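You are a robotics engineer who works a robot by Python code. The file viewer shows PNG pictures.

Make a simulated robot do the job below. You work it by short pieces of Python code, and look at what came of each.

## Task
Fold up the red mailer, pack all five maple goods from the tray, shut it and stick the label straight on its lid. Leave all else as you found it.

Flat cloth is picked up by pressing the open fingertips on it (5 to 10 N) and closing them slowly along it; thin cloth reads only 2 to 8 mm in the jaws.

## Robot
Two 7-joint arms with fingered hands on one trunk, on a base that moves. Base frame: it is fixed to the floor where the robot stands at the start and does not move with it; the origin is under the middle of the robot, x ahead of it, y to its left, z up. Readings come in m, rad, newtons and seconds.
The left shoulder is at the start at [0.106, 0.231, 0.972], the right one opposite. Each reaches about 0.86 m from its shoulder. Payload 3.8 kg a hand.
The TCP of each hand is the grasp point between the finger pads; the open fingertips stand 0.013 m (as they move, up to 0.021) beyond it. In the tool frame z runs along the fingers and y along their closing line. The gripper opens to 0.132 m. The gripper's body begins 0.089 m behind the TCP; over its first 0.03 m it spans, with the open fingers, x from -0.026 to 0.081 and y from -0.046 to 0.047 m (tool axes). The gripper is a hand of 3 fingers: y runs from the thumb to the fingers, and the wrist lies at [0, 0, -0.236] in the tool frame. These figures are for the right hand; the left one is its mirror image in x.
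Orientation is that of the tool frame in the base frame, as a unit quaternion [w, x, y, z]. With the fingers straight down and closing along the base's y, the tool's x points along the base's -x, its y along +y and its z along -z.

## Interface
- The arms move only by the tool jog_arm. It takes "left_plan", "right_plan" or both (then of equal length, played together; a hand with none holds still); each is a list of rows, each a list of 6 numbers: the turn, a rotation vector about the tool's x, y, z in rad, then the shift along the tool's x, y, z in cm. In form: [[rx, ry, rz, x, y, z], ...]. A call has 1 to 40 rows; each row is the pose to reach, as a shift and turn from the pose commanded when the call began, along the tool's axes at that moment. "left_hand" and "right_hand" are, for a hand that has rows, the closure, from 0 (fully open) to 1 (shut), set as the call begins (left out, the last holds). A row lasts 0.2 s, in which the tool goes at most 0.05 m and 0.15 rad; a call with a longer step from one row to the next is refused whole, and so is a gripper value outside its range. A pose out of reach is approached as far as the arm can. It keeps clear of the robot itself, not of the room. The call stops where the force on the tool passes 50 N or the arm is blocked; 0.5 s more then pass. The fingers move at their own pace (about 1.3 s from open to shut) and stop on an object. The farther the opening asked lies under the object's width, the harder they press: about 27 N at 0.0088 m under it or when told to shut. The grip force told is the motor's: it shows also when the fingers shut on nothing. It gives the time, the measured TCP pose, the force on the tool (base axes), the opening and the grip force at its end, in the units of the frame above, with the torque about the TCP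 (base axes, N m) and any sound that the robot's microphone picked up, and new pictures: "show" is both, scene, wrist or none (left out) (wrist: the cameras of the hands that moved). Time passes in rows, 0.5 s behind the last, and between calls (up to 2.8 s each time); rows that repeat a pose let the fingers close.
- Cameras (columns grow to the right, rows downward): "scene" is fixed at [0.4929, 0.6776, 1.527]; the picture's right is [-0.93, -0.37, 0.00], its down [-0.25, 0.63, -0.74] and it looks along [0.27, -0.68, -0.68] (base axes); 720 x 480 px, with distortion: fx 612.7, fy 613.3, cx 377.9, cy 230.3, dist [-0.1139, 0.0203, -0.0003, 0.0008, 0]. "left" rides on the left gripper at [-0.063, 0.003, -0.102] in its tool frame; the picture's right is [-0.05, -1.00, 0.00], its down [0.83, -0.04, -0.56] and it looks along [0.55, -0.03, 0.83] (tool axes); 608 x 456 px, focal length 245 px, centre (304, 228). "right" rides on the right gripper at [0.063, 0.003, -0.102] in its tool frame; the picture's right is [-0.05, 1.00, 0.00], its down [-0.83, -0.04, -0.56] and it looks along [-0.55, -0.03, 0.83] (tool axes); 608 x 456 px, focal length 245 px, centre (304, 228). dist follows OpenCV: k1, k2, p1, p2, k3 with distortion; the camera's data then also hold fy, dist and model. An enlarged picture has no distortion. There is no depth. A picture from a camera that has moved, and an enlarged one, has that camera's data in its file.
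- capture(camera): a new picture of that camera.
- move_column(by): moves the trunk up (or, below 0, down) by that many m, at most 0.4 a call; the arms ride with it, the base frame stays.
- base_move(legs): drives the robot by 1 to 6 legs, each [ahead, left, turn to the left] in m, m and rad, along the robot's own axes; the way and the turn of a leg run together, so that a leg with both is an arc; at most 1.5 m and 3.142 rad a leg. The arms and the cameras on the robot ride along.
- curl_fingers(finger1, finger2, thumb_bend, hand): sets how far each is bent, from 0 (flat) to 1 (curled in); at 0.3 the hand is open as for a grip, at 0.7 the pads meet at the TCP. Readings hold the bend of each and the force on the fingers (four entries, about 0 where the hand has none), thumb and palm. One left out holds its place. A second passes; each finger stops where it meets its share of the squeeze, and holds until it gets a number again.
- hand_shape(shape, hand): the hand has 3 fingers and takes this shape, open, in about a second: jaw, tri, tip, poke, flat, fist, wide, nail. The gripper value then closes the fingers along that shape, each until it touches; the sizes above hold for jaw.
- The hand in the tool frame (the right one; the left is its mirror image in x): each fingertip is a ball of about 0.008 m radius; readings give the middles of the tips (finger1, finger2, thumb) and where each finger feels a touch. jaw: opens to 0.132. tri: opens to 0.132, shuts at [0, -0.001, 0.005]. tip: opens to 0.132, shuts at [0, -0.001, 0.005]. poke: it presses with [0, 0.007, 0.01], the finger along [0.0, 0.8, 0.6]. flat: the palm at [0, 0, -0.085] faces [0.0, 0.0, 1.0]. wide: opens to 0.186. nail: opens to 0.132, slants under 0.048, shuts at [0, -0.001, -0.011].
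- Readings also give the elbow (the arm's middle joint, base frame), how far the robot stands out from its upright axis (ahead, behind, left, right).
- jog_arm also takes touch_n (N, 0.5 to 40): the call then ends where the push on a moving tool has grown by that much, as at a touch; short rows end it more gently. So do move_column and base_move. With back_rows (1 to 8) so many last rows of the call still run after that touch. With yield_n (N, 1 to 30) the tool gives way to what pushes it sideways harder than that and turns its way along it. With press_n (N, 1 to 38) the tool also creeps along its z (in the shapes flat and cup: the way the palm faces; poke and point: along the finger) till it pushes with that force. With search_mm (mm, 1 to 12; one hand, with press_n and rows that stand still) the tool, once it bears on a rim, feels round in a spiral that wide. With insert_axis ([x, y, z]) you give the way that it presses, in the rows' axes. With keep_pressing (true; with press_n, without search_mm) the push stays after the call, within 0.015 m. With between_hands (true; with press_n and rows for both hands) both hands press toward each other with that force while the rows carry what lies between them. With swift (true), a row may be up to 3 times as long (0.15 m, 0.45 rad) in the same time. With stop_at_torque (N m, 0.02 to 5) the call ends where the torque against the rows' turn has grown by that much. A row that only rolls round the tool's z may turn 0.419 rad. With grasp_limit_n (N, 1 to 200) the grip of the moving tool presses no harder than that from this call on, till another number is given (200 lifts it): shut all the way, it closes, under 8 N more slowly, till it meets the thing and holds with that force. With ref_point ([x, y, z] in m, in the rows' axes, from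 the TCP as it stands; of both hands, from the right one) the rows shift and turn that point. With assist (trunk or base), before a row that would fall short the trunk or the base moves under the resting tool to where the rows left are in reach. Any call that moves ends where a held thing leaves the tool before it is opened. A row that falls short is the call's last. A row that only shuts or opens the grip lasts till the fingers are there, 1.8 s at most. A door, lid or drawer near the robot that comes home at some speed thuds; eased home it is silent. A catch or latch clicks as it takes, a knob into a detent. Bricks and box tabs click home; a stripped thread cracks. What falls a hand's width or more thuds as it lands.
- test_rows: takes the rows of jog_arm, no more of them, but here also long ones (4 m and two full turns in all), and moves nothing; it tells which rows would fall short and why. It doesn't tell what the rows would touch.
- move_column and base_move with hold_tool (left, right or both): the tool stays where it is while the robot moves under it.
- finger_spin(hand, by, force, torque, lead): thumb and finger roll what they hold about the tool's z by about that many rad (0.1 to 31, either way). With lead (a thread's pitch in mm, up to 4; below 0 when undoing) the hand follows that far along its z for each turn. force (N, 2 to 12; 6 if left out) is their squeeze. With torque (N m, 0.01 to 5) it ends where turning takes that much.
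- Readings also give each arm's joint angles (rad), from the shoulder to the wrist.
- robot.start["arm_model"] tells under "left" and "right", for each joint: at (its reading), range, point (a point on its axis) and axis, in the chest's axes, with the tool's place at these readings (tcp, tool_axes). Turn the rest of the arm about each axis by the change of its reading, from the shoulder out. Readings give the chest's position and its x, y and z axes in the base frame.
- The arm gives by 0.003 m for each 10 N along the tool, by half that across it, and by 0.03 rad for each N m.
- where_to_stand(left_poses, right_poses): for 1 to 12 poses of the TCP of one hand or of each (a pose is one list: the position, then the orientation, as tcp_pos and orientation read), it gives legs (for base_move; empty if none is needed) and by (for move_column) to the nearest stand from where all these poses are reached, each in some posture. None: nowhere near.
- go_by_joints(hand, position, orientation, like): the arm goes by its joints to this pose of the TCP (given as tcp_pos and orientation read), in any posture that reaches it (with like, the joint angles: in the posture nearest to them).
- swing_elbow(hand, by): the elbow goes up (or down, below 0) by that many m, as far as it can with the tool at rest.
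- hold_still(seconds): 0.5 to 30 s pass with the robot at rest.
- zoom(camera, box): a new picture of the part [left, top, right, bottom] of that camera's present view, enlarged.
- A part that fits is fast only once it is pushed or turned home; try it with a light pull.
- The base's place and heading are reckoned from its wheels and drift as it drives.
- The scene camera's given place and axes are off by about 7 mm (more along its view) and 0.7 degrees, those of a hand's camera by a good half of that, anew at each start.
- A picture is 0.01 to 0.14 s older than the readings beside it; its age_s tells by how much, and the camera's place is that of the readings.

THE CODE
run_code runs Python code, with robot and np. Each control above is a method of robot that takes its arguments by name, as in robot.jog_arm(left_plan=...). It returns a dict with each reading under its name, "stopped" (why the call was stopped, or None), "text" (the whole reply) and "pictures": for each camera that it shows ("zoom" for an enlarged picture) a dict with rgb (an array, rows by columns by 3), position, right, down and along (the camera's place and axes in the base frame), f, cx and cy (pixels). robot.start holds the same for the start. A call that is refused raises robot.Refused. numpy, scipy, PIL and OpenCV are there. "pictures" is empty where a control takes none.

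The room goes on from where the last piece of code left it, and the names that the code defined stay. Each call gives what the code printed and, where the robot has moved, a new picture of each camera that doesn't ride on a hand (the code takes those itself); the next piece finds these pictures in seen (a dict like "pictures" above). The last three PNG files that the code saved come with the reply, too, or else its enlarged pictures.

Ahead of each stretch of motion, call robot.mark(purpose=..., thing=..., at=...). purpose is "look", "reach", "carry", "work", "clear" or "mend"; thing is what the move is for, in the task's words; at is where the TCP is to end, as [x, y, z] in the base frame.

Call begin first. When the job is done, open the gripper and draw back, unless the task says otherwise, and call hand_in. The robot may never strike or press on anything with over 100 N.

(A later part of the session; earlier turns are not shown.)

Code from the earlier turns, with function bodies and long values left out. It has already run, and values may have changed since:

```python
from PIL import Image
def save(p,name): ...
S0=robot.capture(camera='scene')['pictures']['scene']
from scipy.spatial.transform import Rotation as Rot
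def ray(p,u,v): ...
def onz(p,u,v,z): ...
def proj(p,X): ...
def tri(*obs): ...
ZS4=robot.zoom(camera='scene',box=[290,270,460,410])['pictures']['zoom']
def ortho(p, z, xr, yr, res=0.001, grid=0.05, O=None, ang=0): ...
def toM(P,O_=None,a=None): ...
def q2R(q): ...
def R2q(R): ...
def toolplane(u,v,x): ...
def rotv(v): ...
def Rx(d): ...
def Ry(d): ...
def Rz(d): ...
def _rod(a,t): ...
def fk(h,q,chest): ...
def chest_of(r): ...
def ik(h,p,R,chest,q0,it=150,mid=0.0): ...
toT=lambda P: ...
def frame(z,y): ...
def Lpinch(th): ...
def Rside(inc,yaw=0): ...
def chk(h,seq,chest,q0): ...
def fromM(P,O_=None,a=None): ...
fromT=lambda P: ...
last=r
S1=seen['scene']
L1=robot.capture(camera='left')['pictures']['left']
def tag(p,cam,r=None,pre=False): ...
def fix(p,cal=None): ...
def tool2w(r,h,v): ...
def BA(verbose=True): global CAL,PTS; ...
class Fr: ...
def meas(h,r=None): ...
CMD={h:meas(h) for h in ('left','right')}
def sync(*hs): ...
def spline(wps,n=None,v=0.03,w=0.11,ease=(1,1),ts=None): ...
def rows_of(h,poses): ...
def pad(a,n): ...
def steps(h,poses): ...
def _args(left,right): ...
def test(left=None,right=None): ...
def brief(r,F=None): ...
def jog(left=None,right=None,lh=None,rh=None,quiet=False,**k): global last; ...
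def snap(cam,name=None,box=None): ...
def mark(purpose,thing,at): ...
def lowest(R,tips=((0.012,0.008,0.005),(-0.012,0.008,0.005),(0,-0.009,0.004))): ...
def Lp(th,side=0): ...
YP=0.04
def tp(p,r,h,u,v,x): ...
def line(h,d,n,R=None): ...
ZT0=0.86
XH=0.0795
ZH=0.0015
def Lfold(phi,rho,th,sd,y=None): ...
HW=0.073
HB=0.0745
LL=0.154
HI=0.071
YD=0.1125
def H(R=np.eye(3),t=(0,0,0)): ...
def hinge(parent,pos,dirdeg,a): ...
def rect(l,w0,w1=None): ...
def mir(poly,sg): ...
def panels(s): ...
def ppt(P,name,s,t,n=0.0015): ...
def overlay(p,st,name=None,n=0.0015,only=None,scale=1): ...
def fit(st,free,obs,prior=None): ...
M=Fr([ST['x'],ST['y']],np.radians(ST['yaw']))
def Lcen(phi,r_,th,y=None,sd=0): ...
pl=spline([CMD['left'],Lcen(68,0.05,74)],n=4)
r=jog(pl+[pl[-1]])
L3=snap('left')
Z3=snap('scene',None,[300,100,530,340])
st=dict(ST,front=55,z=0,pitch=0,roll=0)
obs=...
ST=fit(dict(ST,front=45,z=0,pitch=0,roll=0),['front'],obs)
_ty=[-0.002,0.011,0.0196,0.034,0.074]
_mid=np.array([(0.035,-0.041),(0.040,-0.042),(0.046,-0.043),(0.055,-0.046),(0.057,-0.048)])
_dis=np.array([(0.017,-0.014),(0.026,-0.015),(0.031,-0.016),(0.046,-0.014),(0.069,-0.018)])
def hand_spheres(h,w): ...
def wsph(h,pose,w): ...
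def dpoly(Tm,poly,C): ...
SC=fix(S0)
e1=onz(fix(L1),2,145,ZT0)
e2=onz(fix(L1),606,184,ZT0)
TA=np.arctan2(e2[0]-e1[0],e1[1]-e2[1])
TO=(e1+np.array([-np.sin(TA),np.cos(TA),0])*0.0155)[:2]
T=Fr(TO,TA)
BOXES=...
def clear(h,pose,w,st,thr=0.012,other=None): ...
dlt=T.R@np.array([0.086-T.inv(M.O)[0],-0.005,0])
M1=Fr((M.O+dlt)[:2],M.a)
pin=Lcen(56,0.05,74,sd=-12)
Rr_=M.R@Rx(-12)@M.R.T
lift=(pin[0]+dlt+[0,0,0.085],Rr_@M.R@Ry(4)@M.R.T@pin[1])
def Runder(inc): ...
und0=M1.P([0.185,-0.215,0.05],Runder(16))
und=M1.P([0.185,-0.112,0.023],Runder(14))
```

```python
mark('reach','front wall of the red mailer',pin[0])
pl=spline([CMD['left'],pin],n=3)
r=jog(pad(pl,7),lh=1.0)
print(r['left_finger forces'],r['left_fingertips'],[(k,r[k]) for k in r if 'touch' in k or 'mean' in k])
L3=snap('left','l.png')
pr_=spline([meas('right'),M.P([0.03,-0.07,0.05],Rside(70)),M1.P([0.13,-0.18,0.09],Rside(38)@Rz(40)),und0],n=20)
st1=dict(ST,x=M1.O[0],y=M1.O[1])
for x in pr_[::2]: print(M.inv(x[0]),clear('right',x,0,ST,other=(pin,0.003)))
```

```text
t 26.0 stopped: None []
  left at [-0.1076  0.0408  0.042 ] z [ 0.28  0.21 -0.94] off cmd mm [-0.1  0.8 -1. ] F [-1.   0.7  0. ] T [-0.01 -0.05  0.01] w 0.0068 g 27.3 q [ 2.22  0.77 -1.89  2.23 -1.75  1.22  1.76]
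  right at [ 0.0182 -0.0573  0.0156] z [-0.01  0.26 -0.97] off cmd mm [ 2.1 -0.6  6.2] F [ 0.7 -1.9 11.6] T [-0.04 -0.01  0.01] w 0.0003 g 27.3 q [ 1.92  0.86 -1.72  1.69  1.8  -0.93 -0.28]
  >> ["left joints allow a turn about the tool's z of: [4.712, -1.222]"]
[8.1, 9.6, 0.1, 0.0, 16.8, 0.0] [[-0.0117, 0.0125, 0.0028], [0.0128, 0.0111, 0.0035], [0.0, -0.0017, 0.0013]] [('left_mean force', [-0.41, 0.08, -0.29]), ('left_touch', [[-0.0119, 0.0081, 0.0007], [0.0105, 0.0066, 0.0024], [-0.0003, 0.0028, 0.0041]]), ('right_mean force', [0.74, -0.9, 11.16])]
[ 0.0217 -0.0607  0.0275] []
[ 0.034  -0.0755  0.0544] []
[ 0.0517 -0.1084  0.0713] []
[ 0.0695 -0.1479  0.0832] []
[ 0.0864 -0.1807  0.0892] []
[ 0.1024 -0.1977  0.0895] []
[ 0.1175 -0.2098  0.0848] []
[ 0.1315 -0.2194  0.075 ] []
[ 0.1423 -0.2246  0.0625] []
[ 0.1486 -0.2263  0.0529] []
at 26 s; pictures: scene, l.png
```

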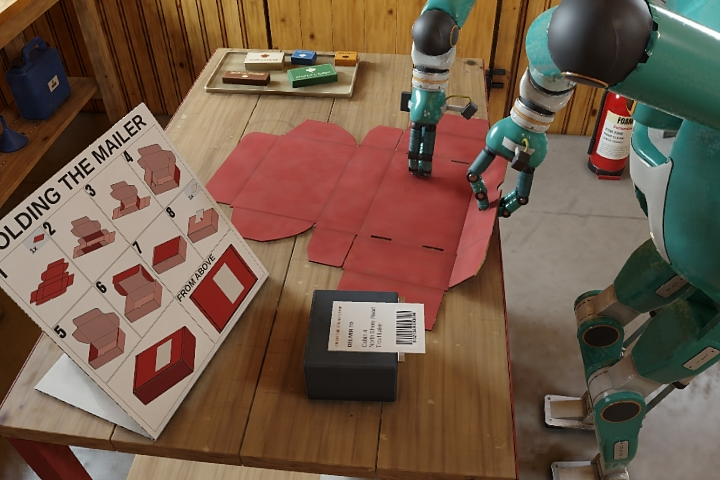

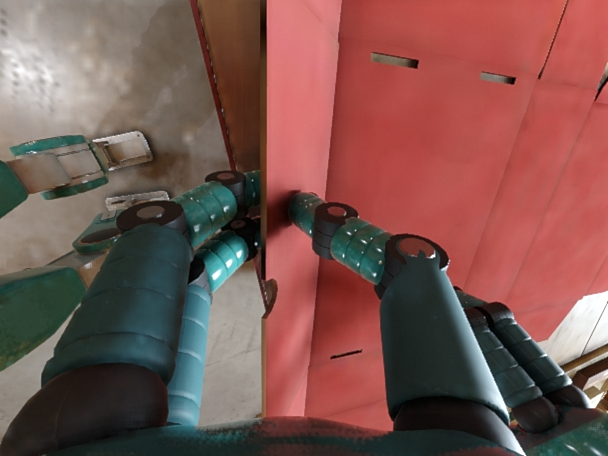

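```python
mark('reach','underside of the back wall of the red mailer',und0[0])
pl=[CMD['left']]*12+spline([CMD['left'],(pin[0]+0.8*dlt+[0,0,0.028],pin[1]),lift],n=14)
r=jog(pl,pr_)
print(r['left_finger forces'],r['left_fingertips'],[(k,r[k]) for k in r if 'touch' in k or 'mean' in k])
L3=snap('left','l.png'); R3=snap('right','r.png'); Z3=snap('scene','z1.png',[200,40,560,340])
```

```text
t 32.2 stopped: None []
  left at [-0.1429  0.0292  0.129 ] z [ 0.2   0.01 -0.98] off cmd mm [-0.7  0.7  1. ] F [-0.3 -0.8 -0.2] T [ 0.11 -0.01 -0.02] w 0.0051 g 27.3 q [ 2.33  1.03 -1.7   2.34 -1.44  1.18  1.6 ]
  right at [ 0.1503 -0.2294  0.0488] z [ 0.    0.96 -0.27] off cmd mm [ 0.1 -2.9 -1.2] F [-0.2  0.4 -0.3] T [ 0.01 -0.01  0.01] w 0.0003 g 26.9 q [ 1.05  1.05 -0.77  1.05  2.63 -1.19 -0.09]
  >> ["left joints allow a turn about the tool's z of: [4.538, -1.396]", "right joints allow a turn about the tool's z of: [3.142, -3.142]"]
[9.8, 11.6, 0.0, 0.0, 21.3, 0.0] [[-0.0122, 0.0126, 0.0031], [0.0118, 0.0102, 0.0055], [-0.0004, -0.0022, 0.002]] [('left_touch', [[-0.012, 0.0074, 0.002], [0.0109, 0.0059, 0.0027], [-0.0002, 0.003, 0.0027]])]
at 32 s; pictures: scene, l.png, r.png, z1.png
```

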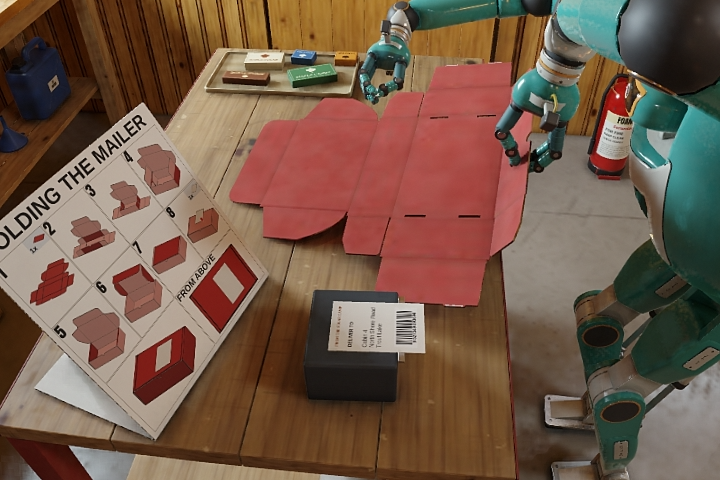

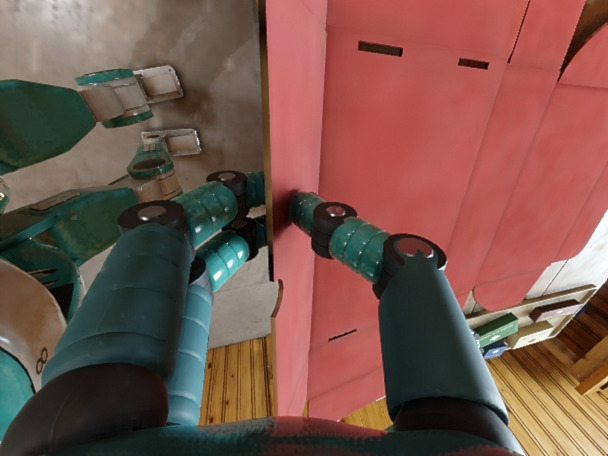

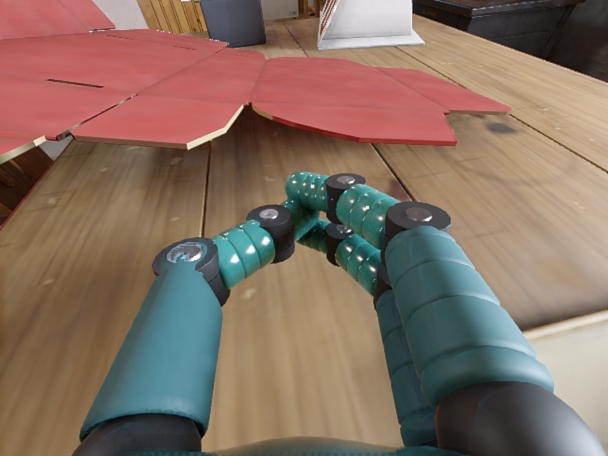

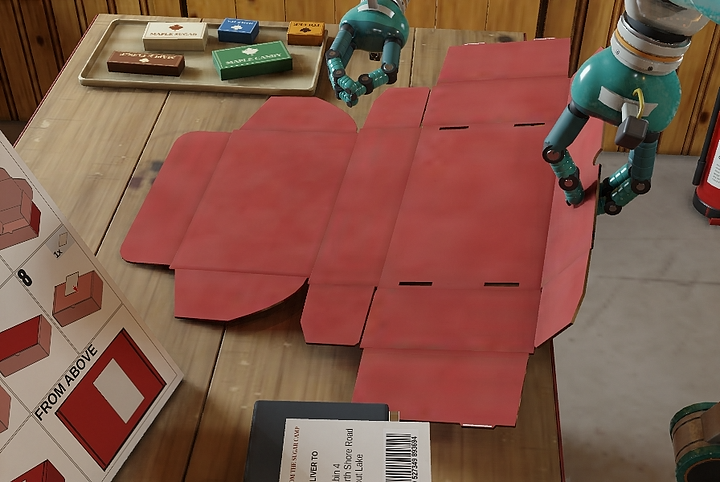

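```python
obs=[(Z3,399,284,'base',0.0583,0.1176),(Z3,432,284,'base',0.026,0.1176),(Z3,485,284,'base',-0.026,0.1176),(Z3,519,284,'base',-0.0583,0.1176),(Z3,440,129,'base',0.0583,-0.1176),(Z3,468,127,'base',0.026,-0.1176),(Z3,514,125,'base',-0.026,-0.1176),(Z3,543,123,'base',-0.0583,-0.1176),
(Z3,272,97,'dR',0.0645,0.125),(Z3,318,97,'dR',0.0645,0.066),(Z3,390,88,'eBR',0.0755,0.055),(Z3,175,316,'dL',0.0645,-0.125),(Z3,226,320,'dL',0.0645,-0.066),(Z3,305,342,'eBL',0.0755,-0.055),(Z3,169,267,'lid',LL,YD),(Z3,233,131,'lid',LL,-YD),
(L3,359,46,'base',-0.0583,0.1176),(L3,402,52,'base',-0.026,0.1176),(L3,459,62,'base',0.026,0.1176),(L3,489,66,'base',0.0583,0.1176),(L3,329,339,'base',-0.0583,-0.1176),(L3,356,331,'base',-0.026,-0.1176),(L3,283,297,'front',HW-0.01,0),
(R3,456,140,'dR',0.0645,0.125),(R3,361,138,'dR',0.0645,0.066),(R3,188,143,'eBR',0.0755,0.055),(R3,226,130,'eBR',0.0505,0.0675),(R3,250,103,'back',HB,-0.1125),(R3,46,80,'base',0.026,-0.1176),(R3,104,87,'base',0.0583,-0.1176),(Z3,573,324,'eFL',0.0755,0.055)]
ST=fit(dict(ST,x=M1.O[0],y=M1.O[1],z=0.06,pitch=10,roll=-10,front=48),['x','y','z','yaw','pitch','roll','front','back','lid'],obs)
overlay(Z3,ST,'z1.png'); overlay(R3,ST,'r.png')
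P=panels(ST)
for a in [('back',HB,-0.1125),('lid',0.03,-0.1125),('lid',0.03,-0.09),('dR',0.044,0.03),('dR',0.0645,0.066),('dR',0.0645,0.125),('eBR',0.0755,0.055),('eBR',0.0505,0.0675),('tuck',0.068,0.088),('tuck',0.068,-0.088),('dL',0.0645,-0.125),('iL',HI,-0.07),('base',0,0)]: print(a,M1.inv(ppt(P,*a,-0.0015)))
```

```text
{'x': 0.6624, 'y': -0.1275, 'z': 0.0718, 'yaw': 6.5, 'pitch': 11.8, 'roll': -8.7, 'front': 47.4, 'back': 1.8, 'lid': 2.6} res mm [ 0.4 -1.3 -0.4 -0.9 -0.1 -0.3  0.   0.1 -0.2 -2.2  0.1 -1.2  0.8 -1.1  1.6 -0.2 -1.  -2.1 -1.2 -1.3 -1.7 -2.1 -0.7  0.4  2.9  0.7  1.1 -0.   0.7  0.5  0.6
 -2.6 -0.7 -2.6  0.  -1.8  0.3 -2.5 -0.5 -1.8 -1.   1.8 -0.1 -0.7 -1.  -5.1  3.8  3.5 -0.4  1.5  0.2  1.9  0.2 -0.1  0.8 -0.5  2.2  0.8 -0.7  1.1 -1.5 -1.2]
('back', 0.0745, -0.1125) [ 0.1473 -0.1134  0.0594]
('lid', 0.03, -0.1125) [ 0.1772 -0.1127  0.0555]
('lid', 0.03, -0.09) [ 0.1762 -0.0905  0.0522]
('dR', 0.044, 0.03) [ 0.179  -0.1562  0.062 ]
('dR', 0.0645, 0.066) [ 0.2156 -0.1756  0.0604]
('dR', 0.0645, 0.125) [ 0.2741 -0.1742  0.0528]
('eBR', 0.0755, 0.055) [ 0.1317 -0.1962  0.0752]
('eBR', 0.0505, 0.0675) [ 0.143  -0.1713  0.0693]
('tuck', 0.068, 0.088) [0.3589 0.0899 0.0008]
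('tuck', 0.068, -0.088) [ 0.3664 -0.084   0.027 ]
('dL', 0.0645, -0.125) [0.2589 0.1756 0.0002]
('iL', 0.071, -0.07) [0.048  0.2686 0.0166]
('base', 0, 0) [-0.0087 -0.0044  0.0719]
at 32 s; pictures: z1.png, r.png
```

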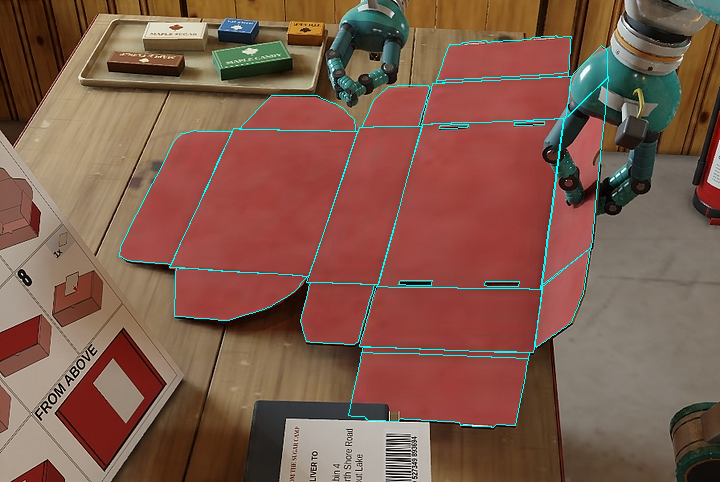

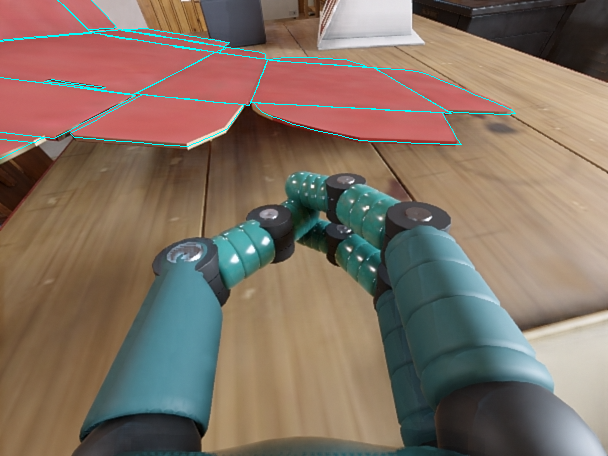

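```python
und=M1.P([0.176,-0.108,0.0225],Runder(12))
pr_=spline([CMD['right'],M1.P([0.178,-0.185,0.03],Runder(13)),und],n=8)
for x in pr_: print(M1.inv(x[0]),clear('right',x,0,ST))
down=(M1.p([-0.115,YP+0.003,0.039]),M.R@Ry(-4)@M.R.T@pin[1])
pl=[CMD['left']]*7+spline([CMD['left'],down],n=9)
test(pl,pr_)
```

```text
[ 0.183  -0.2085  0.0442] []
[ 0.1797 -0.1957  0.0344] [('table', 'box', 10)]
[ 0.1776 -0.1808  0.0292] [('table', 'box', 3)]
[ 0.1762 -0.1649  0.0265] [('table', 'box', 0)]
[ 0.1753 -0.1481  0.0244] [('dR', 'f1_m', 8), ('table', 'box', -3)]
[ 0.175  -0.1304  0.0231] [('dR', 'f1_p', 5), ('table', 'box', -5)]
[ 0.1755 -0.1156  0.0226] [('lid', 'f1_d', 11), ('dR', 'f1_p', 2), ('table', 'box', -6)]
[ 0.176  -0.108   0.0225] [('lid', 'f1_d', 8), ('dR', 'f1_p', 1), ('table', 'box', -6)]
left 16 rows, max step 0.012 m 0.034 rad
right 8 rows, max step 0.018 m 0.023 rad
every row is in reach
left fingertips at the last pose, as now bent (base frame): [[0.538, -0.08, 0.894], [0.546, -0.102, 0.889], [0.554, -0.09, 0.898]]
right fingertips at the last pose, as now bent (base frame): [[0.856, -0.208, 0.893], [0.856, -0.213, 0.869], [0.855, -0.213, 0.882]]
at 32 s; pictures: scene
```

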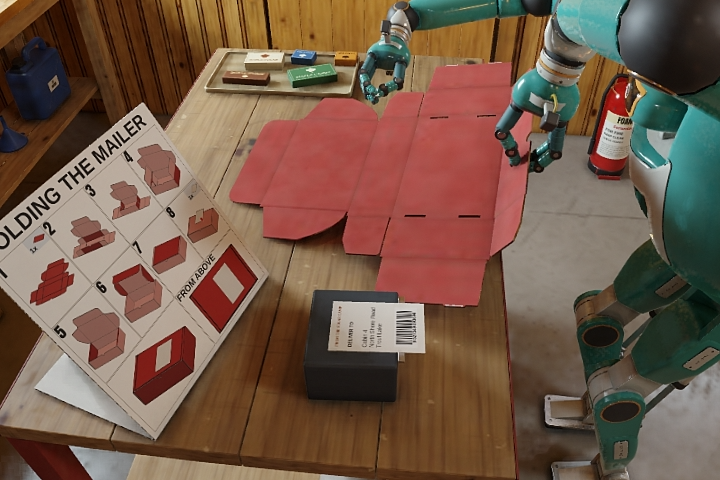

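```python
und=M1.P([0.176,-0.108,0.027],Runder(16))
pr_=spline([CMD['right'],M1.P([0.178,-0.185,0.03],Runder(16)),M1.P([0.177,-0.14,0.026],Runder(16)),und],n=8)
for x in pr_[3:]: print(M1.inv(x[0]),clear('right',x,0,ST))
mark('reach','underside of the back wall of the red mailer',und[0])
r=jog(pl,pr_)
print(r['left_finger forces'],r['right_finger forces'],[(k,r[k]) for k in r if 'touch' in k or 'mean' in k])
L3=snap('left','l.png'); R3=snap('right','r.png'); Z3=snap('scene','z1.png',[200,40,560,340])
```

```text
[ 0.1772 -0.1637  0.0272] [('dR', 'f1_m', 10), ('table', 'f2_tip', 7)]
[ 0.1771 -0.146   0.0261] [('dR', 'f1_m', 2), ('table', 'f2_tip', 6)]
[ 0.1767 -0.1287  0.0261] [('dR', 'f1_p', -2), ('table', 'f2_tip', 6)]
[ 0.1762 -0.1149  0.0265] [('lid', 'f1_d', 6), ('dR', 'f1_p', -6), ('table', 'f2_tip', 6)]
[ 0.176 -0.108  0.027] [('eBR', 'body', 8), ('lid', 'f1_d', 3), ('dR', 'f1_p', -8), ('table', 'f2_tip', 7)]
t 36.0 stopped: None []
  left at [-0.1492  0.0322  0.0383] z [ 0.33  0.21 -0.92] off cmd mm [ 0.6  0.7 -0.7] F [-0.4  0.7  1.3] T [ 0.06 -0.07 -0.02] w 0.0048 g 26.9 q [ 2.26  0.7  -1.9   2.4  -1.85  1.26  2.04]
  right at [ 0.141  -0.1206  0.0257] z [ 0.    0.96 -0.27] off cmd mm [-0.1 -1.1 -1.3] F [ 0.4  0.6 -0.7] T [ 0.08  0.01 -0.01] w 0.0003 g 27.0 q [ 1.04  0.85 -0.68  1.14  2.39 -1.02  0.05]
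  >> ["left joints allow a turn about the tool's z of: [5.411, -1.047]", "right joints allow a turn about the tool's z of: [3.142, -3.142]"]
[10.4, 13.8, 0.1, 0.0, 25.0, 0.1] [0.5, 0.1, 0.0, 0.0, 0.4, 0.0] [('left_touch', [[-0.0121, 0.0097, 0.0016], [0.0109, 0.0057, 0.0018], [0.0013, 0.0033, 0.0045]]), ('right_touch', [[0.0212, 0.031, -0.061], None, [0.0097, -0.0371, -0.0645]])]
at 36 s; pictures: scene, l.png, r.png, z1.png
```

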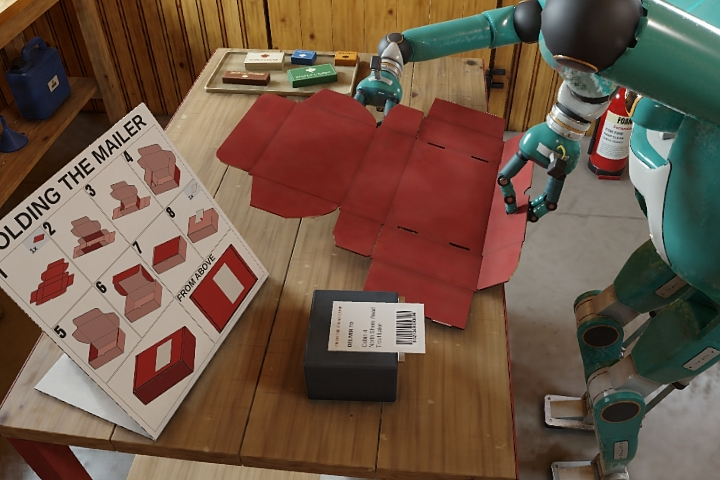

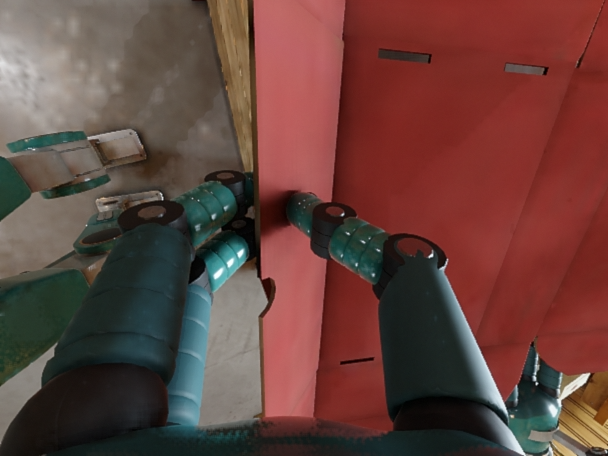

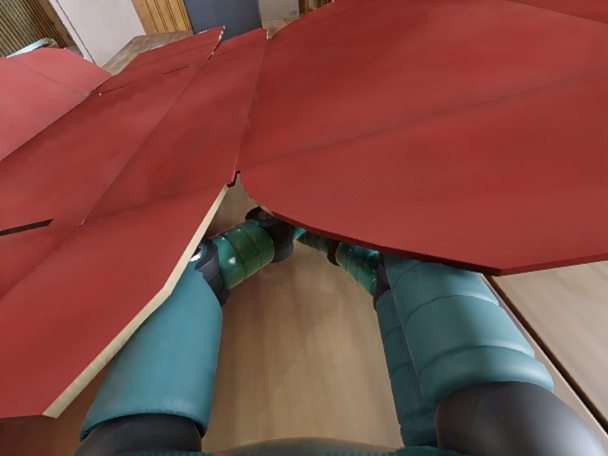

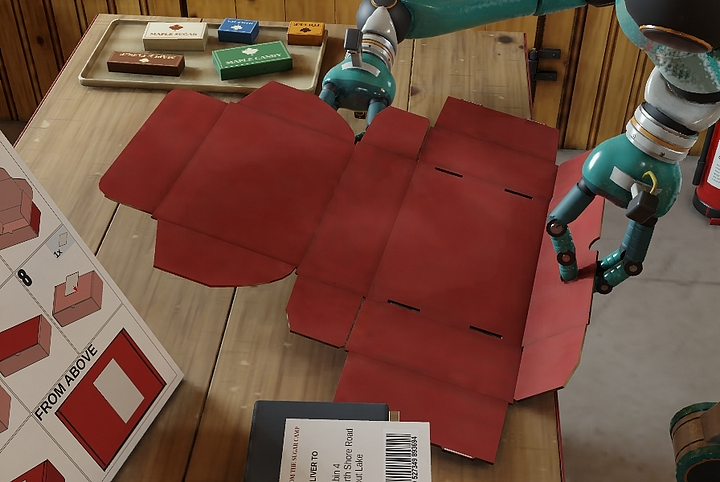

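```python
obs=[(Z3,388,301,'base',0.0583,0.1176),(Z3,420,311,'base',0.026,0.1176),(Z3,470,327,'base',-0.026,0.1176),(Z3,502,338,'base',-0.0583,0.1176),(Z3,435,168,'base',0.0583,-0.1176),(Z3,462,176,'base',0.026,-0.1176),(Z3,505,189,'base',-0.026,-0.1176),(Z3,532,198,'base',-0.0583,-0.1176),
(Z3,271,81,'dR',0.0645,0.125),(Z3,393,107,'eBR',0.0755,0.055),(Z3,155,265,'dL',0.0645,-0.125),(Z3,214,285,'dL',0.0645,-0.066),(Z3,291,329,'eBL',0.0755,-0.055),(Z3,152,216,'lid',LL,YD),(Z3,226,103,'lid',LL,-YD),
(L3,379,53,'base',-0.0583,0.1176),(L3,431,58,'base',-0.026,0.1176),(L3,505,67,'base',0.026,0.1176),(L3,547,71,'base',0.0583,0.1176),(L3,341,363,'base',-0.0583,-0.1176),(L3,373,359,'base',-0.026,-0.1176),(L3,276,292,'front',HW-0.01,0),
(R3,500,271,'dR',0.0645,0.066),(R3,43,414,'eBR',0.0755,0.055),(R3,163,289,'eBR',0.0505,0.0675),(R3,238,173,'back',HB,-0.1125),(Z3,563,387,'eFL',0.0755,0.055)]
ST=fit(dict(ST,z=0.02,pitch=-12,roll=0),['x','y','z','yaw','pitch','roll','front','back','lid'],obs)
overlay(Z3,ST,'z1.png')
P=panels(ST)
for a in [('base',-XH,0),('base',-XH,0.12),('base',-XH,-0.12),('base',0,0.03),('iL',HI,0.07),('back',HB,-0.1125),('front',HW,-YP)]: print(a,M1.inv(ppt(P,*a,-0.0015)))
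print(T.inv(ppt(P,'base',0,0)),T.inv(ppt(P,'iR',HI,-0.0737)))
```

```text
{'x': 0.6663, 'y': -0.1172, 'z': 0.0162, 'yaw': 6.6, 'pitch': -10.5, 'roll': -0.7, 'front': 50.0, 'back': 8.9, 'lid': -10.7} res mm [-0.   0.3 -0.6  0.3  0.2  0.5 -0.1 -0.4 -0.1 -0.6 -0.4 -0.2  0.   0.2  0.1 -0.5  0.8 -0.  -4.   0.4 -1.3  1.4 -1.3 -1.   1.4 -2.8  0.3  1.4  5.2 -1.3 -1.
 -0.4 -1.1 -0.1 -0.2 -1.1  0.1 -0.8 -1.   0.8  0.6  0.3 -0.4 -1.4  0.7  0.1  8.1  4.4  0.1  1.5 -4.4 -8.8 -0.6 -0.8]
('base', -0.0795, 0) [-0.0813  0.0045  0.0018]
('base', -0.0795, 0.12) [-0.0827  0.1245  0.0004]
('base', -0.0795, -0.12) [-0.0799 -0.1155  0.0032]
('base', 0, 0.03) [-0.0035  0.0356  0.0159]
('iL', 0.071, 0.07) [-0.0751  0.2801  0.0003]
('back', 0.0745, -0.1125) [ 0.1468 -0.1047  0.0568]
('front', 0.073, -0.04) [-0.1393  0.0444  0.0481]
[ 0.0834 -0.4867  0.0192] [-0.035 -0.746  0.009]
at 36 s; pictures: z1.png
```

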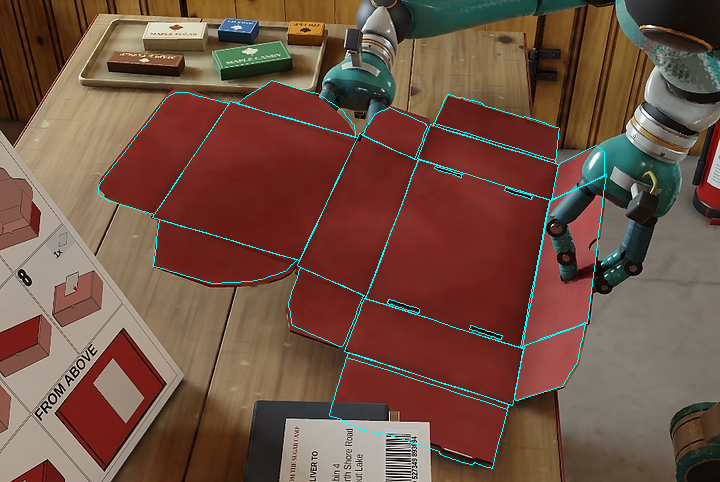

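```python
M=Fr([ST['x']+0.0013,ST['y']],np.radians(ST['yaw']))
SF=dict(ST,x=M.O[0],y=M.O[1],z=0,pitch=0,roll=0,front=45,back=0,lid=0)
TIP1=np.array([0.012,0,0.0036])
def Rback(phi,rho,beta,gam,y=-0.098,roll=0):
    a=np.radians(phi); s=np.array([np.cos(a),0,np.sin(a)]); n=np.array([-np.sin(a),0,np.cos(a)])
    z=np.array([0,1,0])+n*np.tan(np.radians(beta))-s*np.tan(np.radians(gam)); R=frame(z,s)@Rz(roll)
    tip=np.array([XH,y,ZH])+rho*s-0.0095*n
    return M.P(tip-R@TIP1,R)
def Lhold(x,y,th,dz=0,sd=0):
    R=Lp(th,sd); tips=((0.012,0,0.0036),(-0.012,0,0.0036),(0,-0.002,0.0016)); t=R@np.array([0,0,0.0036])
    return M.P([x-t[0],y-t[1],0.003-lowest(R,tips)+dz],R)
hold=Lhold(-0.003,0.03,53)
arc=[(36,0.100,-8,3),(50,0.097,4,10),(65,0.094,12,14),(90,0.092,15,14),(105,0.091,15,13),(122,0.09,15,12)]
print('now',M.inv(CMD['right'][0]))
for a in arc:
    x=Rback(*a); st=dict(SF,back=a[0]-1,lid=4)
    print(a,M.inv(x[0]),clear('right',x,0,st,other=(hold,0)),'|',clear('left',hold,0,st))
up=(CMD['left'][0]+M.R@[-0.004,0,0.04],M.R@Lp(72,-6))
pl1=spline([CMD['left'],(CMD['left'][0]+M.R@[-0.005,0,0.008],CMD['left'][1]),up],n=5,ease=(1,0))
pl2=spline([up,M.P([-0.075,0.036,0.088],Lp(66,-3)),Lhold(-0.012,0.03,55,0.045),Lhold(-0.004,0.03,53,0.02)],n=11,ease=(0,0))
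for x in pl1: print(M.inv(x[0]),clear('left',x,0.045,ST))
for x in pl2: print(M.inv(x[0]),clear('left',x,0.03,ST))
test(pl1+pl2+[hold],[CMD['right']]*16+spline([CMD['right']]+[Rback(*a) for a in arc],n=20))
```

```text
now [ 0.1766 -0.1159  0.027 ]
(36, 0.1, -8, 3) [ 0.1728 -0.1032  0.0435] [('back', 'th_m', 6), ('eBR', 'th_p', -2), ('lid', 'f1_d', -2), ('dR', 'f1_p', -11)] | [('base', 'f1_tip', 0), ('table', 'f1_tip', 3)]
(50, 0.097, 4, 10) [ 0.1589 -0.1007  0.0623] [('back', 'th_m', 12), ('eBR', 'th_m', 11), ('lid', 'f1_tip', 0), ('dR', 'f1_d', 0)] | [('base', 'f1_tip', 0), ('table', 'f1_tip', 3)]
(65, 0.094, 12, 14) [ 0.1395 -0.0989  0.0782] [('lid', 'f1_tip', 0), ('dR', 'f1_d', 2)] | [('base', 'f1_tip', 0), ('table', 'f1_tip', 3)]
(90, 0.092, 15, 14) [ 0.1015 -0.0983  0.0943] [('back', 'f1_tip', 11), ('lid', 'f1_tip', 0), ('dR', 'f1_d', 3)] | [('base', 'f1_tip', 0), ('table', 'f1_tip', 3)]
(105, 0.091, 15, 13) [ 0.077  -0.0983  0.0959] [('back', 'f1_tip', 10), ('lid', 'f1_tip', 0), ('dR', 'f1_d', 3)] | [('base', 'f1_tip', 0), ('table', 'f1_tip', 3)]
(122, 0.09, 15, 12) [ 0.0501 -0.0983  0.0901] [('back', 'f1_tip', 9), ('lid', 'f1_tip', 0), ('dR', 'f1_d', 3)] | [('base', 'f1_tip', 0), ('table', 'f1_tip', 3)]
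[-0.1162  0.0391  0.0436] [('front', 'f1_d', 9)]
[-0.1174  0.0391  0.0517] [('front', 'f1_tip', 4)]
[-0.1173  0.0391  0.0603] [('front', 'f2_tip', 0)]
[-0.117   0.0391  0.0693] [('front', 'f2_tip', 1)]
[-0.1164  0.0391  0.079 ] [('front', 'f2_tip', 8)]
[-0.104   0.0382  0.0837] []
[-0.0918  0.0374  0.0866] []
[-0.0799  0.0364  0.0879] []
[-0.068   0.0353  0.0875] []
[-0.055   0.034   0.0846] []
[-0.042   0.0327  0.0797] []
[-0.03    0.0315  0.0732] []
[-0.0201  0.0305  0.0658] []
[-0.0135  0.03    0.058 ] []
[-0.009   0.0298  0.0472] [('base', 'f2_tip', 7)]
[-0.0062  0.03    0.0339] [('base', 'f2_tip', -7), ('table', 'f1_tip', 8)]
left 17 rows, max step 0.020 m 0.036 rad
right 36 rows, max step 0.014 m 0.138 rad
every row is in reach
left fingertips at the last pose, as now bent (base frame): [[0.649, -0.077, 0.862], [0.654, -0.1, 0.864], [0.661, -0.087, 0.874]]
right fingertips at the last pose, as now bent (base frame): [[0.719, -0.211, 0.942], [0.738, -0.203, 0.954], [0.73, -0.209, 0.947]]
at 36 s; pictures: scene
```

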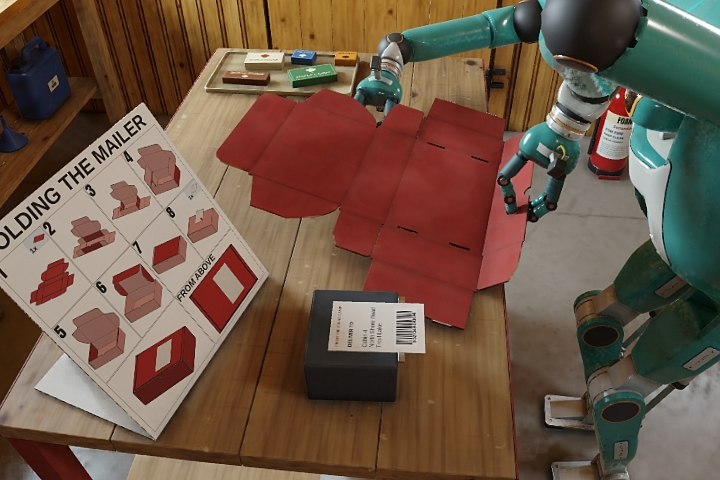

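```python
YB=-0.107
up=(CMD['left'][0]+M.R@[-0.009,0,0.042],M.R@Lp(74,-8))
pl1=[CMD['left']]+spline([CMD['left'],(CMD['left'][0]+M.R@[-0.008,0,0.010],M.R@Lp(73,-12)),up],n=5,ease=(1,0))
t=robot.test_rows(**_args(pl1,None))['text']; print(t.split('\n')[0])
if 'short' not in t:
    mark('reach','base of the red mailer',hold[0])
    r=jog(pl1,lh=0.6)
    pl2=spline([up,M.P([-0.075,0.036,0.09],Lp(66,-3)),Lhold(-0.012,0.03,55,0.048),Lhold(-0.005,0.03,53,0.02)],n=10,ease=(0,0))
    pl3=spline([pl2[-1],Lhold(-0.003,0.03,53,0.0),Lhold(-0.003,0.03,53,-0.008)],n=7,ease=(0,1))
    pr3=spline([CMD['right'],Rback(36,0.100,-8,3,-0.110)],n=7)
    r=jog(pl2+pl3+[pl3[-1]]*2,[CMD['right']]*10+pr3,lh=1.0)
    print(r['left_finger forces'],r['right_finger forces'],r['left_fingertips'],[(k,r[k]) for k in r if 'touch' in k or 'mean' in k])
    L3=snap('left'); R3=snap('right'); Z3=snap('scene',None,[260,20,560,340]); st=dict(SF,back=36,lid=0)
    overlay(Z3,st,'z1.png'); overlay(L3,st,'l.png'); overlay(R3,st,'r.png')
```

```text
every row is in reach
t 38.7 stopped: None []
  left at [-0.1222  0.0395  0.0809] z [ 0.27  0.14 -0.95] off cmd mm [-0.8  0.5 -0.1] F [-0.2 -0.3 -0.2] T [0.   0.   0.03] w 0.0534 g 0.2 q [ 2.32  0.85 -1.8   2.43 -1.66  1.23  1.88]
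  right at [ 0.1764 -0.1171  0.026 ] z [ 0.02  0.96 -0.27] off cmd mm [-0.2 -1.2 -1. ] F [-0.4  0.7 -1.5] T [ 0.02  0.02 -0.04] w 0.0003 g 26.8 q [ 1.04  0.85 -0.68  1.14  2.39 -1.02  0.05]
  >> ["left joints allow a turn about the tool's z of: [4.887, -1.047]"]
t 43.6 stopped: None []
  left at [-0.0084  0.0291  0.0159] z [ 0.59 -0.01 -0.81] off cmd mm [-3.3 -0.9 10. ] F [-8.   4.5 26.4] T [-0.07  0.93 -0.31] w 0.0 g 27.2 q [ 2.05  0.81 -1.93  2.28 -2.39  1.17  2.02]
  right at [ 0.1729 -0.1171  0.044 ] z [ 0.04  0.99 -0.14] off cmd mm [ 0.  -1.9  0.5] F [ 0.4  0.3 -0.4] T [0.01 0.03 0.02] w 0.0003 g 27.1 q [ 0.95  0.78 -0.5   1.15  2.36 -1.05 -0.59]
  >> ["left joints allow a turn about the tool's z of: [5.76, -1.92]", "right joints allow a turn about the tool's z of: [3.84, -2.443]"]
[0.1, 33.0, 0.0, 0.0, 0.0, 0.0] [0.2, 0.1, 0.1, 0.1, 0.0, 0.2] [[-0.0122, -0.0022, 0.0043], [0.0115, 0.0129, -0.0008], [-0.0002, 0.0031, -0.0002]] [('left_mean force', [-8.37, 4.3, 26.82]), ('left_touch', [None, [0.0114, 0.0359, -0.0052], None]), ('right_mean force', [0.23, 0.08, -0.43])]
at 44 s; pictures: scene, z1.png, l.png, r.png
```

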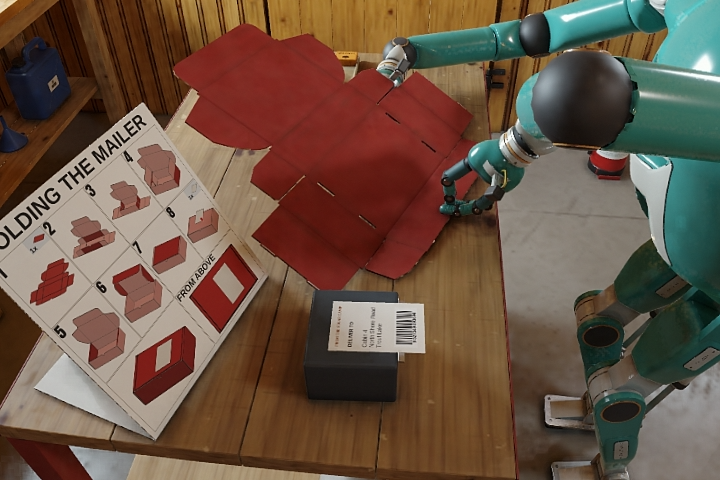

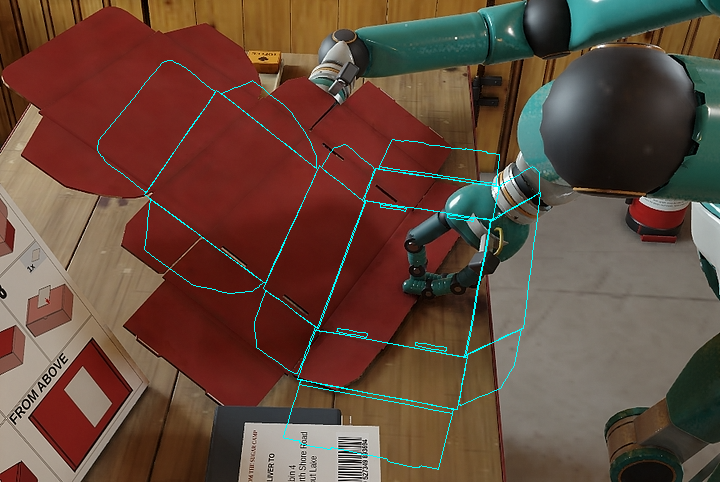

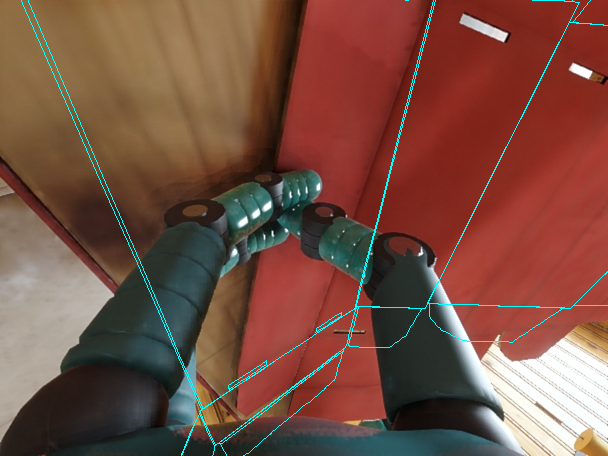

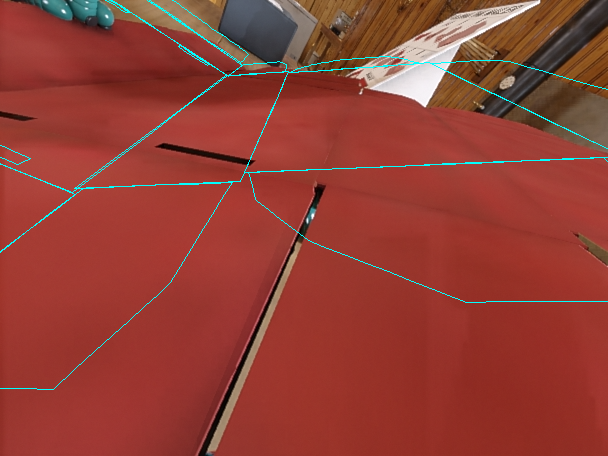

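```python
Sx=snap('scene'); Z3=snap('scene','z1.png',[160,10,520,320]); Zb2=snap('scene','z2.png',[200,200,440,360])
a=np.asarray(S1['rgb']).astype(float); b=np.asarray(Sx['rgb']).astype(float)
Image.fromarray(np.clip(128+2*(b-a),0,255).astype(np.uint8)).save('z3.png')
```

```text
at 46 s; pictures: z1.png, z2.png, z3.png
```

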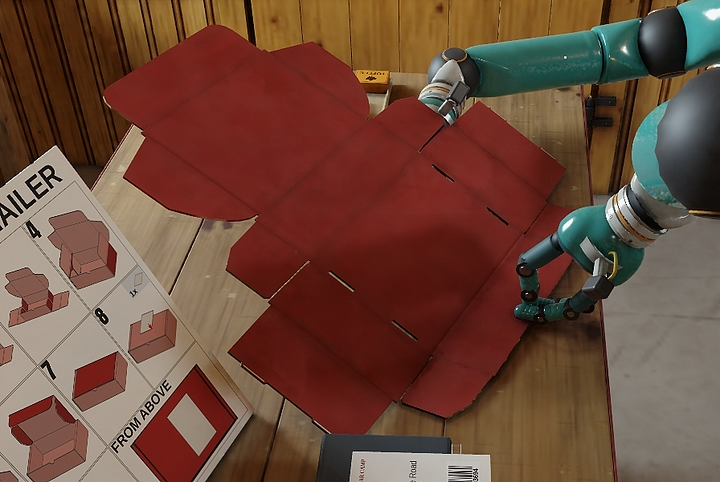

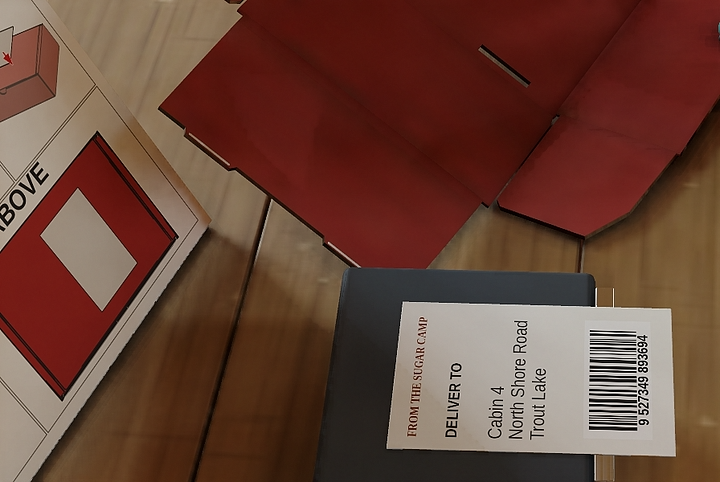

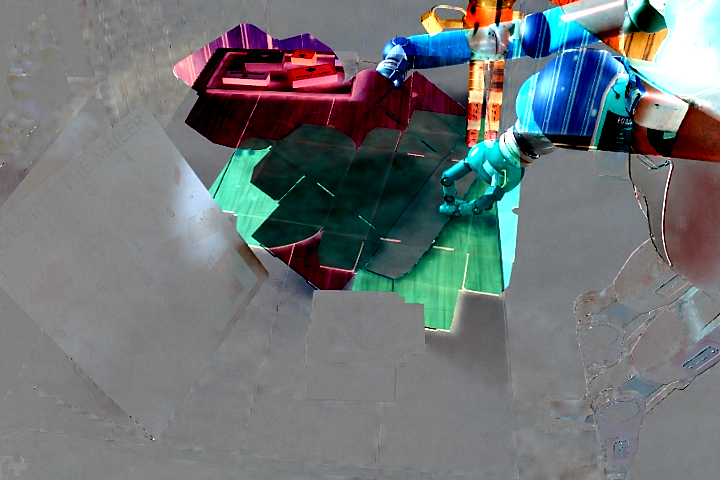

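```python
L3=snap('left'); R3=snap('right')
obs=[(Z3,330,272,'base',0.0583,0.1176),(Z3,354,291,'base',0.026,0.1176),(Z3,392,321,'base',-0.026,0.1176),(Z3,417,341,'base',-0.0583,0.1176),(Z3,433,164,'base',0.0583,-0.1176),(Z3,454,181,'base',0.026,-0.1176),(Z3,487,207,'base',-0.026,-0.1176),(Z3,508,225,'base',-0.0583,-0.1176),
(Z3,315,42,'dR',0.0645,0.125),(Z3,123,177,'dL',0.0645,-0.125),(Z3,172,210,'dL',0.0645,-0.066),(Z3,226,268,'eBL',0.0755,-0.055),(Z3,140,133,'lid',LL,YD),(Z3,256,49,'lid',LL,-YD),(Z3,228,352,'iL',HI,-0.0737),(Z3,479,101,'iR',HI,0.0737),(Z3,565,169,'iR',HI,-0.0737),
(L3,461,18,'base',-0.0583,0.1176),(L3,508,37,'base',-0.026,0.1176),(L3,571,66,'base',0.026,0.1176),(L3,334,331,'base',-0.0583,-0.1176),(L3,365,332,'base',-0.026,-0.1176),
(R3,159,145,'base',0.026,-0.1176),(R3,252,162,'base',0.0583,-0.1176),(R3,35,118,'base',-0.026,-0.1176),(R3,576,236,'back',HB,-0.1125),(Z3,444,416,'eFL',0.0755,0.055),(Z3,401,402,'eFL',0.0755,0.0075)]
ST=fit(dict(ST,x=0.8,y=-0.13,z=0.05,pitch=-35,roll=0,yaw=-10,back=0,lid=0,front=40),['x','y','z','yaw','pitch','roll','front','back','lid','oR','oL'],obs)
overlay(Z3,ST,'z1.png'); overlay(L3,ST,'l.png')
P=panels(ST)
for a in [('base',-XH,0),('base',-XH,0.12),('base',-XH,-0.12),('base',0,0),('iL',HI,0.074),('iL',HI,-0.074),('iR',HI,0.074),('iR',HI,-0.074),('back',HB,-0.1125),('front',HW,0),('tuck',0.068,0)]: print(a,T.inv(ppt(P,*a,-0.0015)))
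for h in ('left','right'): print(h,T.inv(meas(h)[0]),clear(h,meas(h),0,ST))
print('yaw to table',ST['yaw']-np.degrees(TA))
```

```text
{'x': 0.7853, 'y': -0.118, 'z': 0.0375, 'yaw': -6.6, 'pitch': -28.0, 'roll': -0.5, 'front': 34.5, 'back': -4.7, 'lid': -1.3, 'oR': -0.4, 'oL': 1.2} res mm [-0.6 -1.2 -0.5 -0.7  0.4  0.5 -0.6 -0.2  0.1  0.  -0.2 -0.2  0.4  1.1  0.1 -0.4 -3.4 -0.4 -0.5  0.5 -3.   0.1 -0.2  0.6  2.1 -0.3 10.8  0.2 -0.6 -0.3 -0.4
 -0.9  0.7  2.3 -0.1 -0.7 -0.6  0.2  0.7 -0.8  0.1  0.7  0.5  0.8  0.   0.9  0.2  0.7 -3.5  3.3  0.1 -0.3  0.3 -0.2  0.6  1. ]
('base', -0.0795, 0) [ 0.1336 -0.4939  0.0003]
('base', -0.0795, 0.12) [ 0.1807 -0.3835 -0.0006]
('base', -0.0795, -0.12) [ 0.0865 -0.6042  0.0012]
('base', 0, 0) [ 0.1983 -0.5212  0.0376]
('iL', 0.071, 0.074) [ 0.2449 -0.2418  0.0035]
('iL', 0.071, -0.074) [ 0.3653 -0.2926  0.073 ]
('iR', 0.071, 0.074) [ 0.1507 -0.8001  0.0737]
('iR', 0.071, -0.074) [ 0.0303 -0.7493  0.0042]
('back', 0.0745, -0.1125) [ 0.2816 -0.6785  0.1054]
('front', 0.073, 0) [ 0.0661 -0.465   0.0084]
('tuck', 0.068, 0) [ 0.5153 -0.6552  0.1878]
left [ 0.0815 -0.457   0.0159] [('front', 'f1_d', -5), ('table', 'f1_tip', 5)]
right [ 0.2356 -0.6317  0.044 ] [('base', 'f1_d', 9), ('back', 'f1_m', -1), ('eBR', 'body', -6), ('oR', 'body', 2), ('sR', 'body', 2), ('iR', 'body', 2)]
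yaw to table -22.883621854284673
at 49 s; pictures: z1.png, l.png
```

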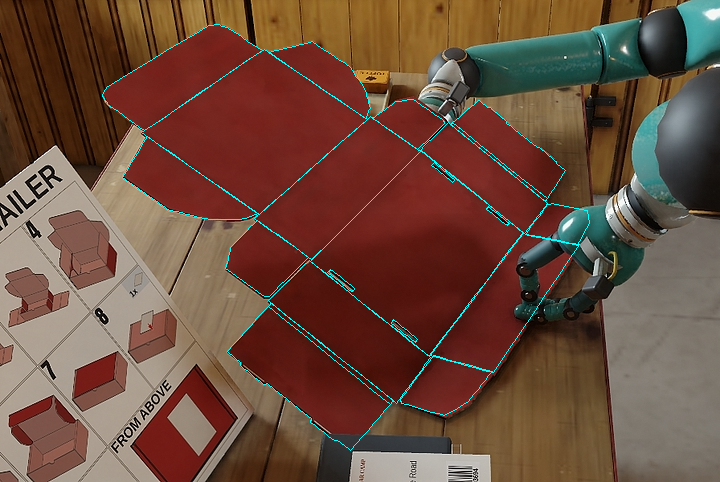

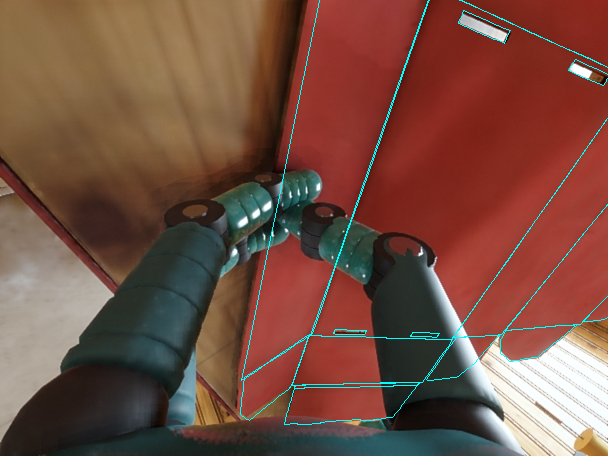

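```python
Zl=snap('left','z1.png',[200,140,380,290]); Zs=snap('scene','z2.png',[410,170,520,245]); overlay(R3,ST,'r.png')
for i,t in enumerate(last['left_fingertips']): print(T.inv(tool2w(last,'left',t)))
print(T.inv(tool2w(last,'left',last['left_touch'][1])),last['left_bend'])
```

```text
[ 0.0879 -0.4458  0.0137]
[ 0.0687 -0.4665  0.009 ]
[ 0.0789 -0.4564  0.0142]
[ 0.0479 -0.4627 -0.001 ] [0.74, 0.69, 0.72]
at 51 s; pictures: z1.png, z2.png, r.png
```

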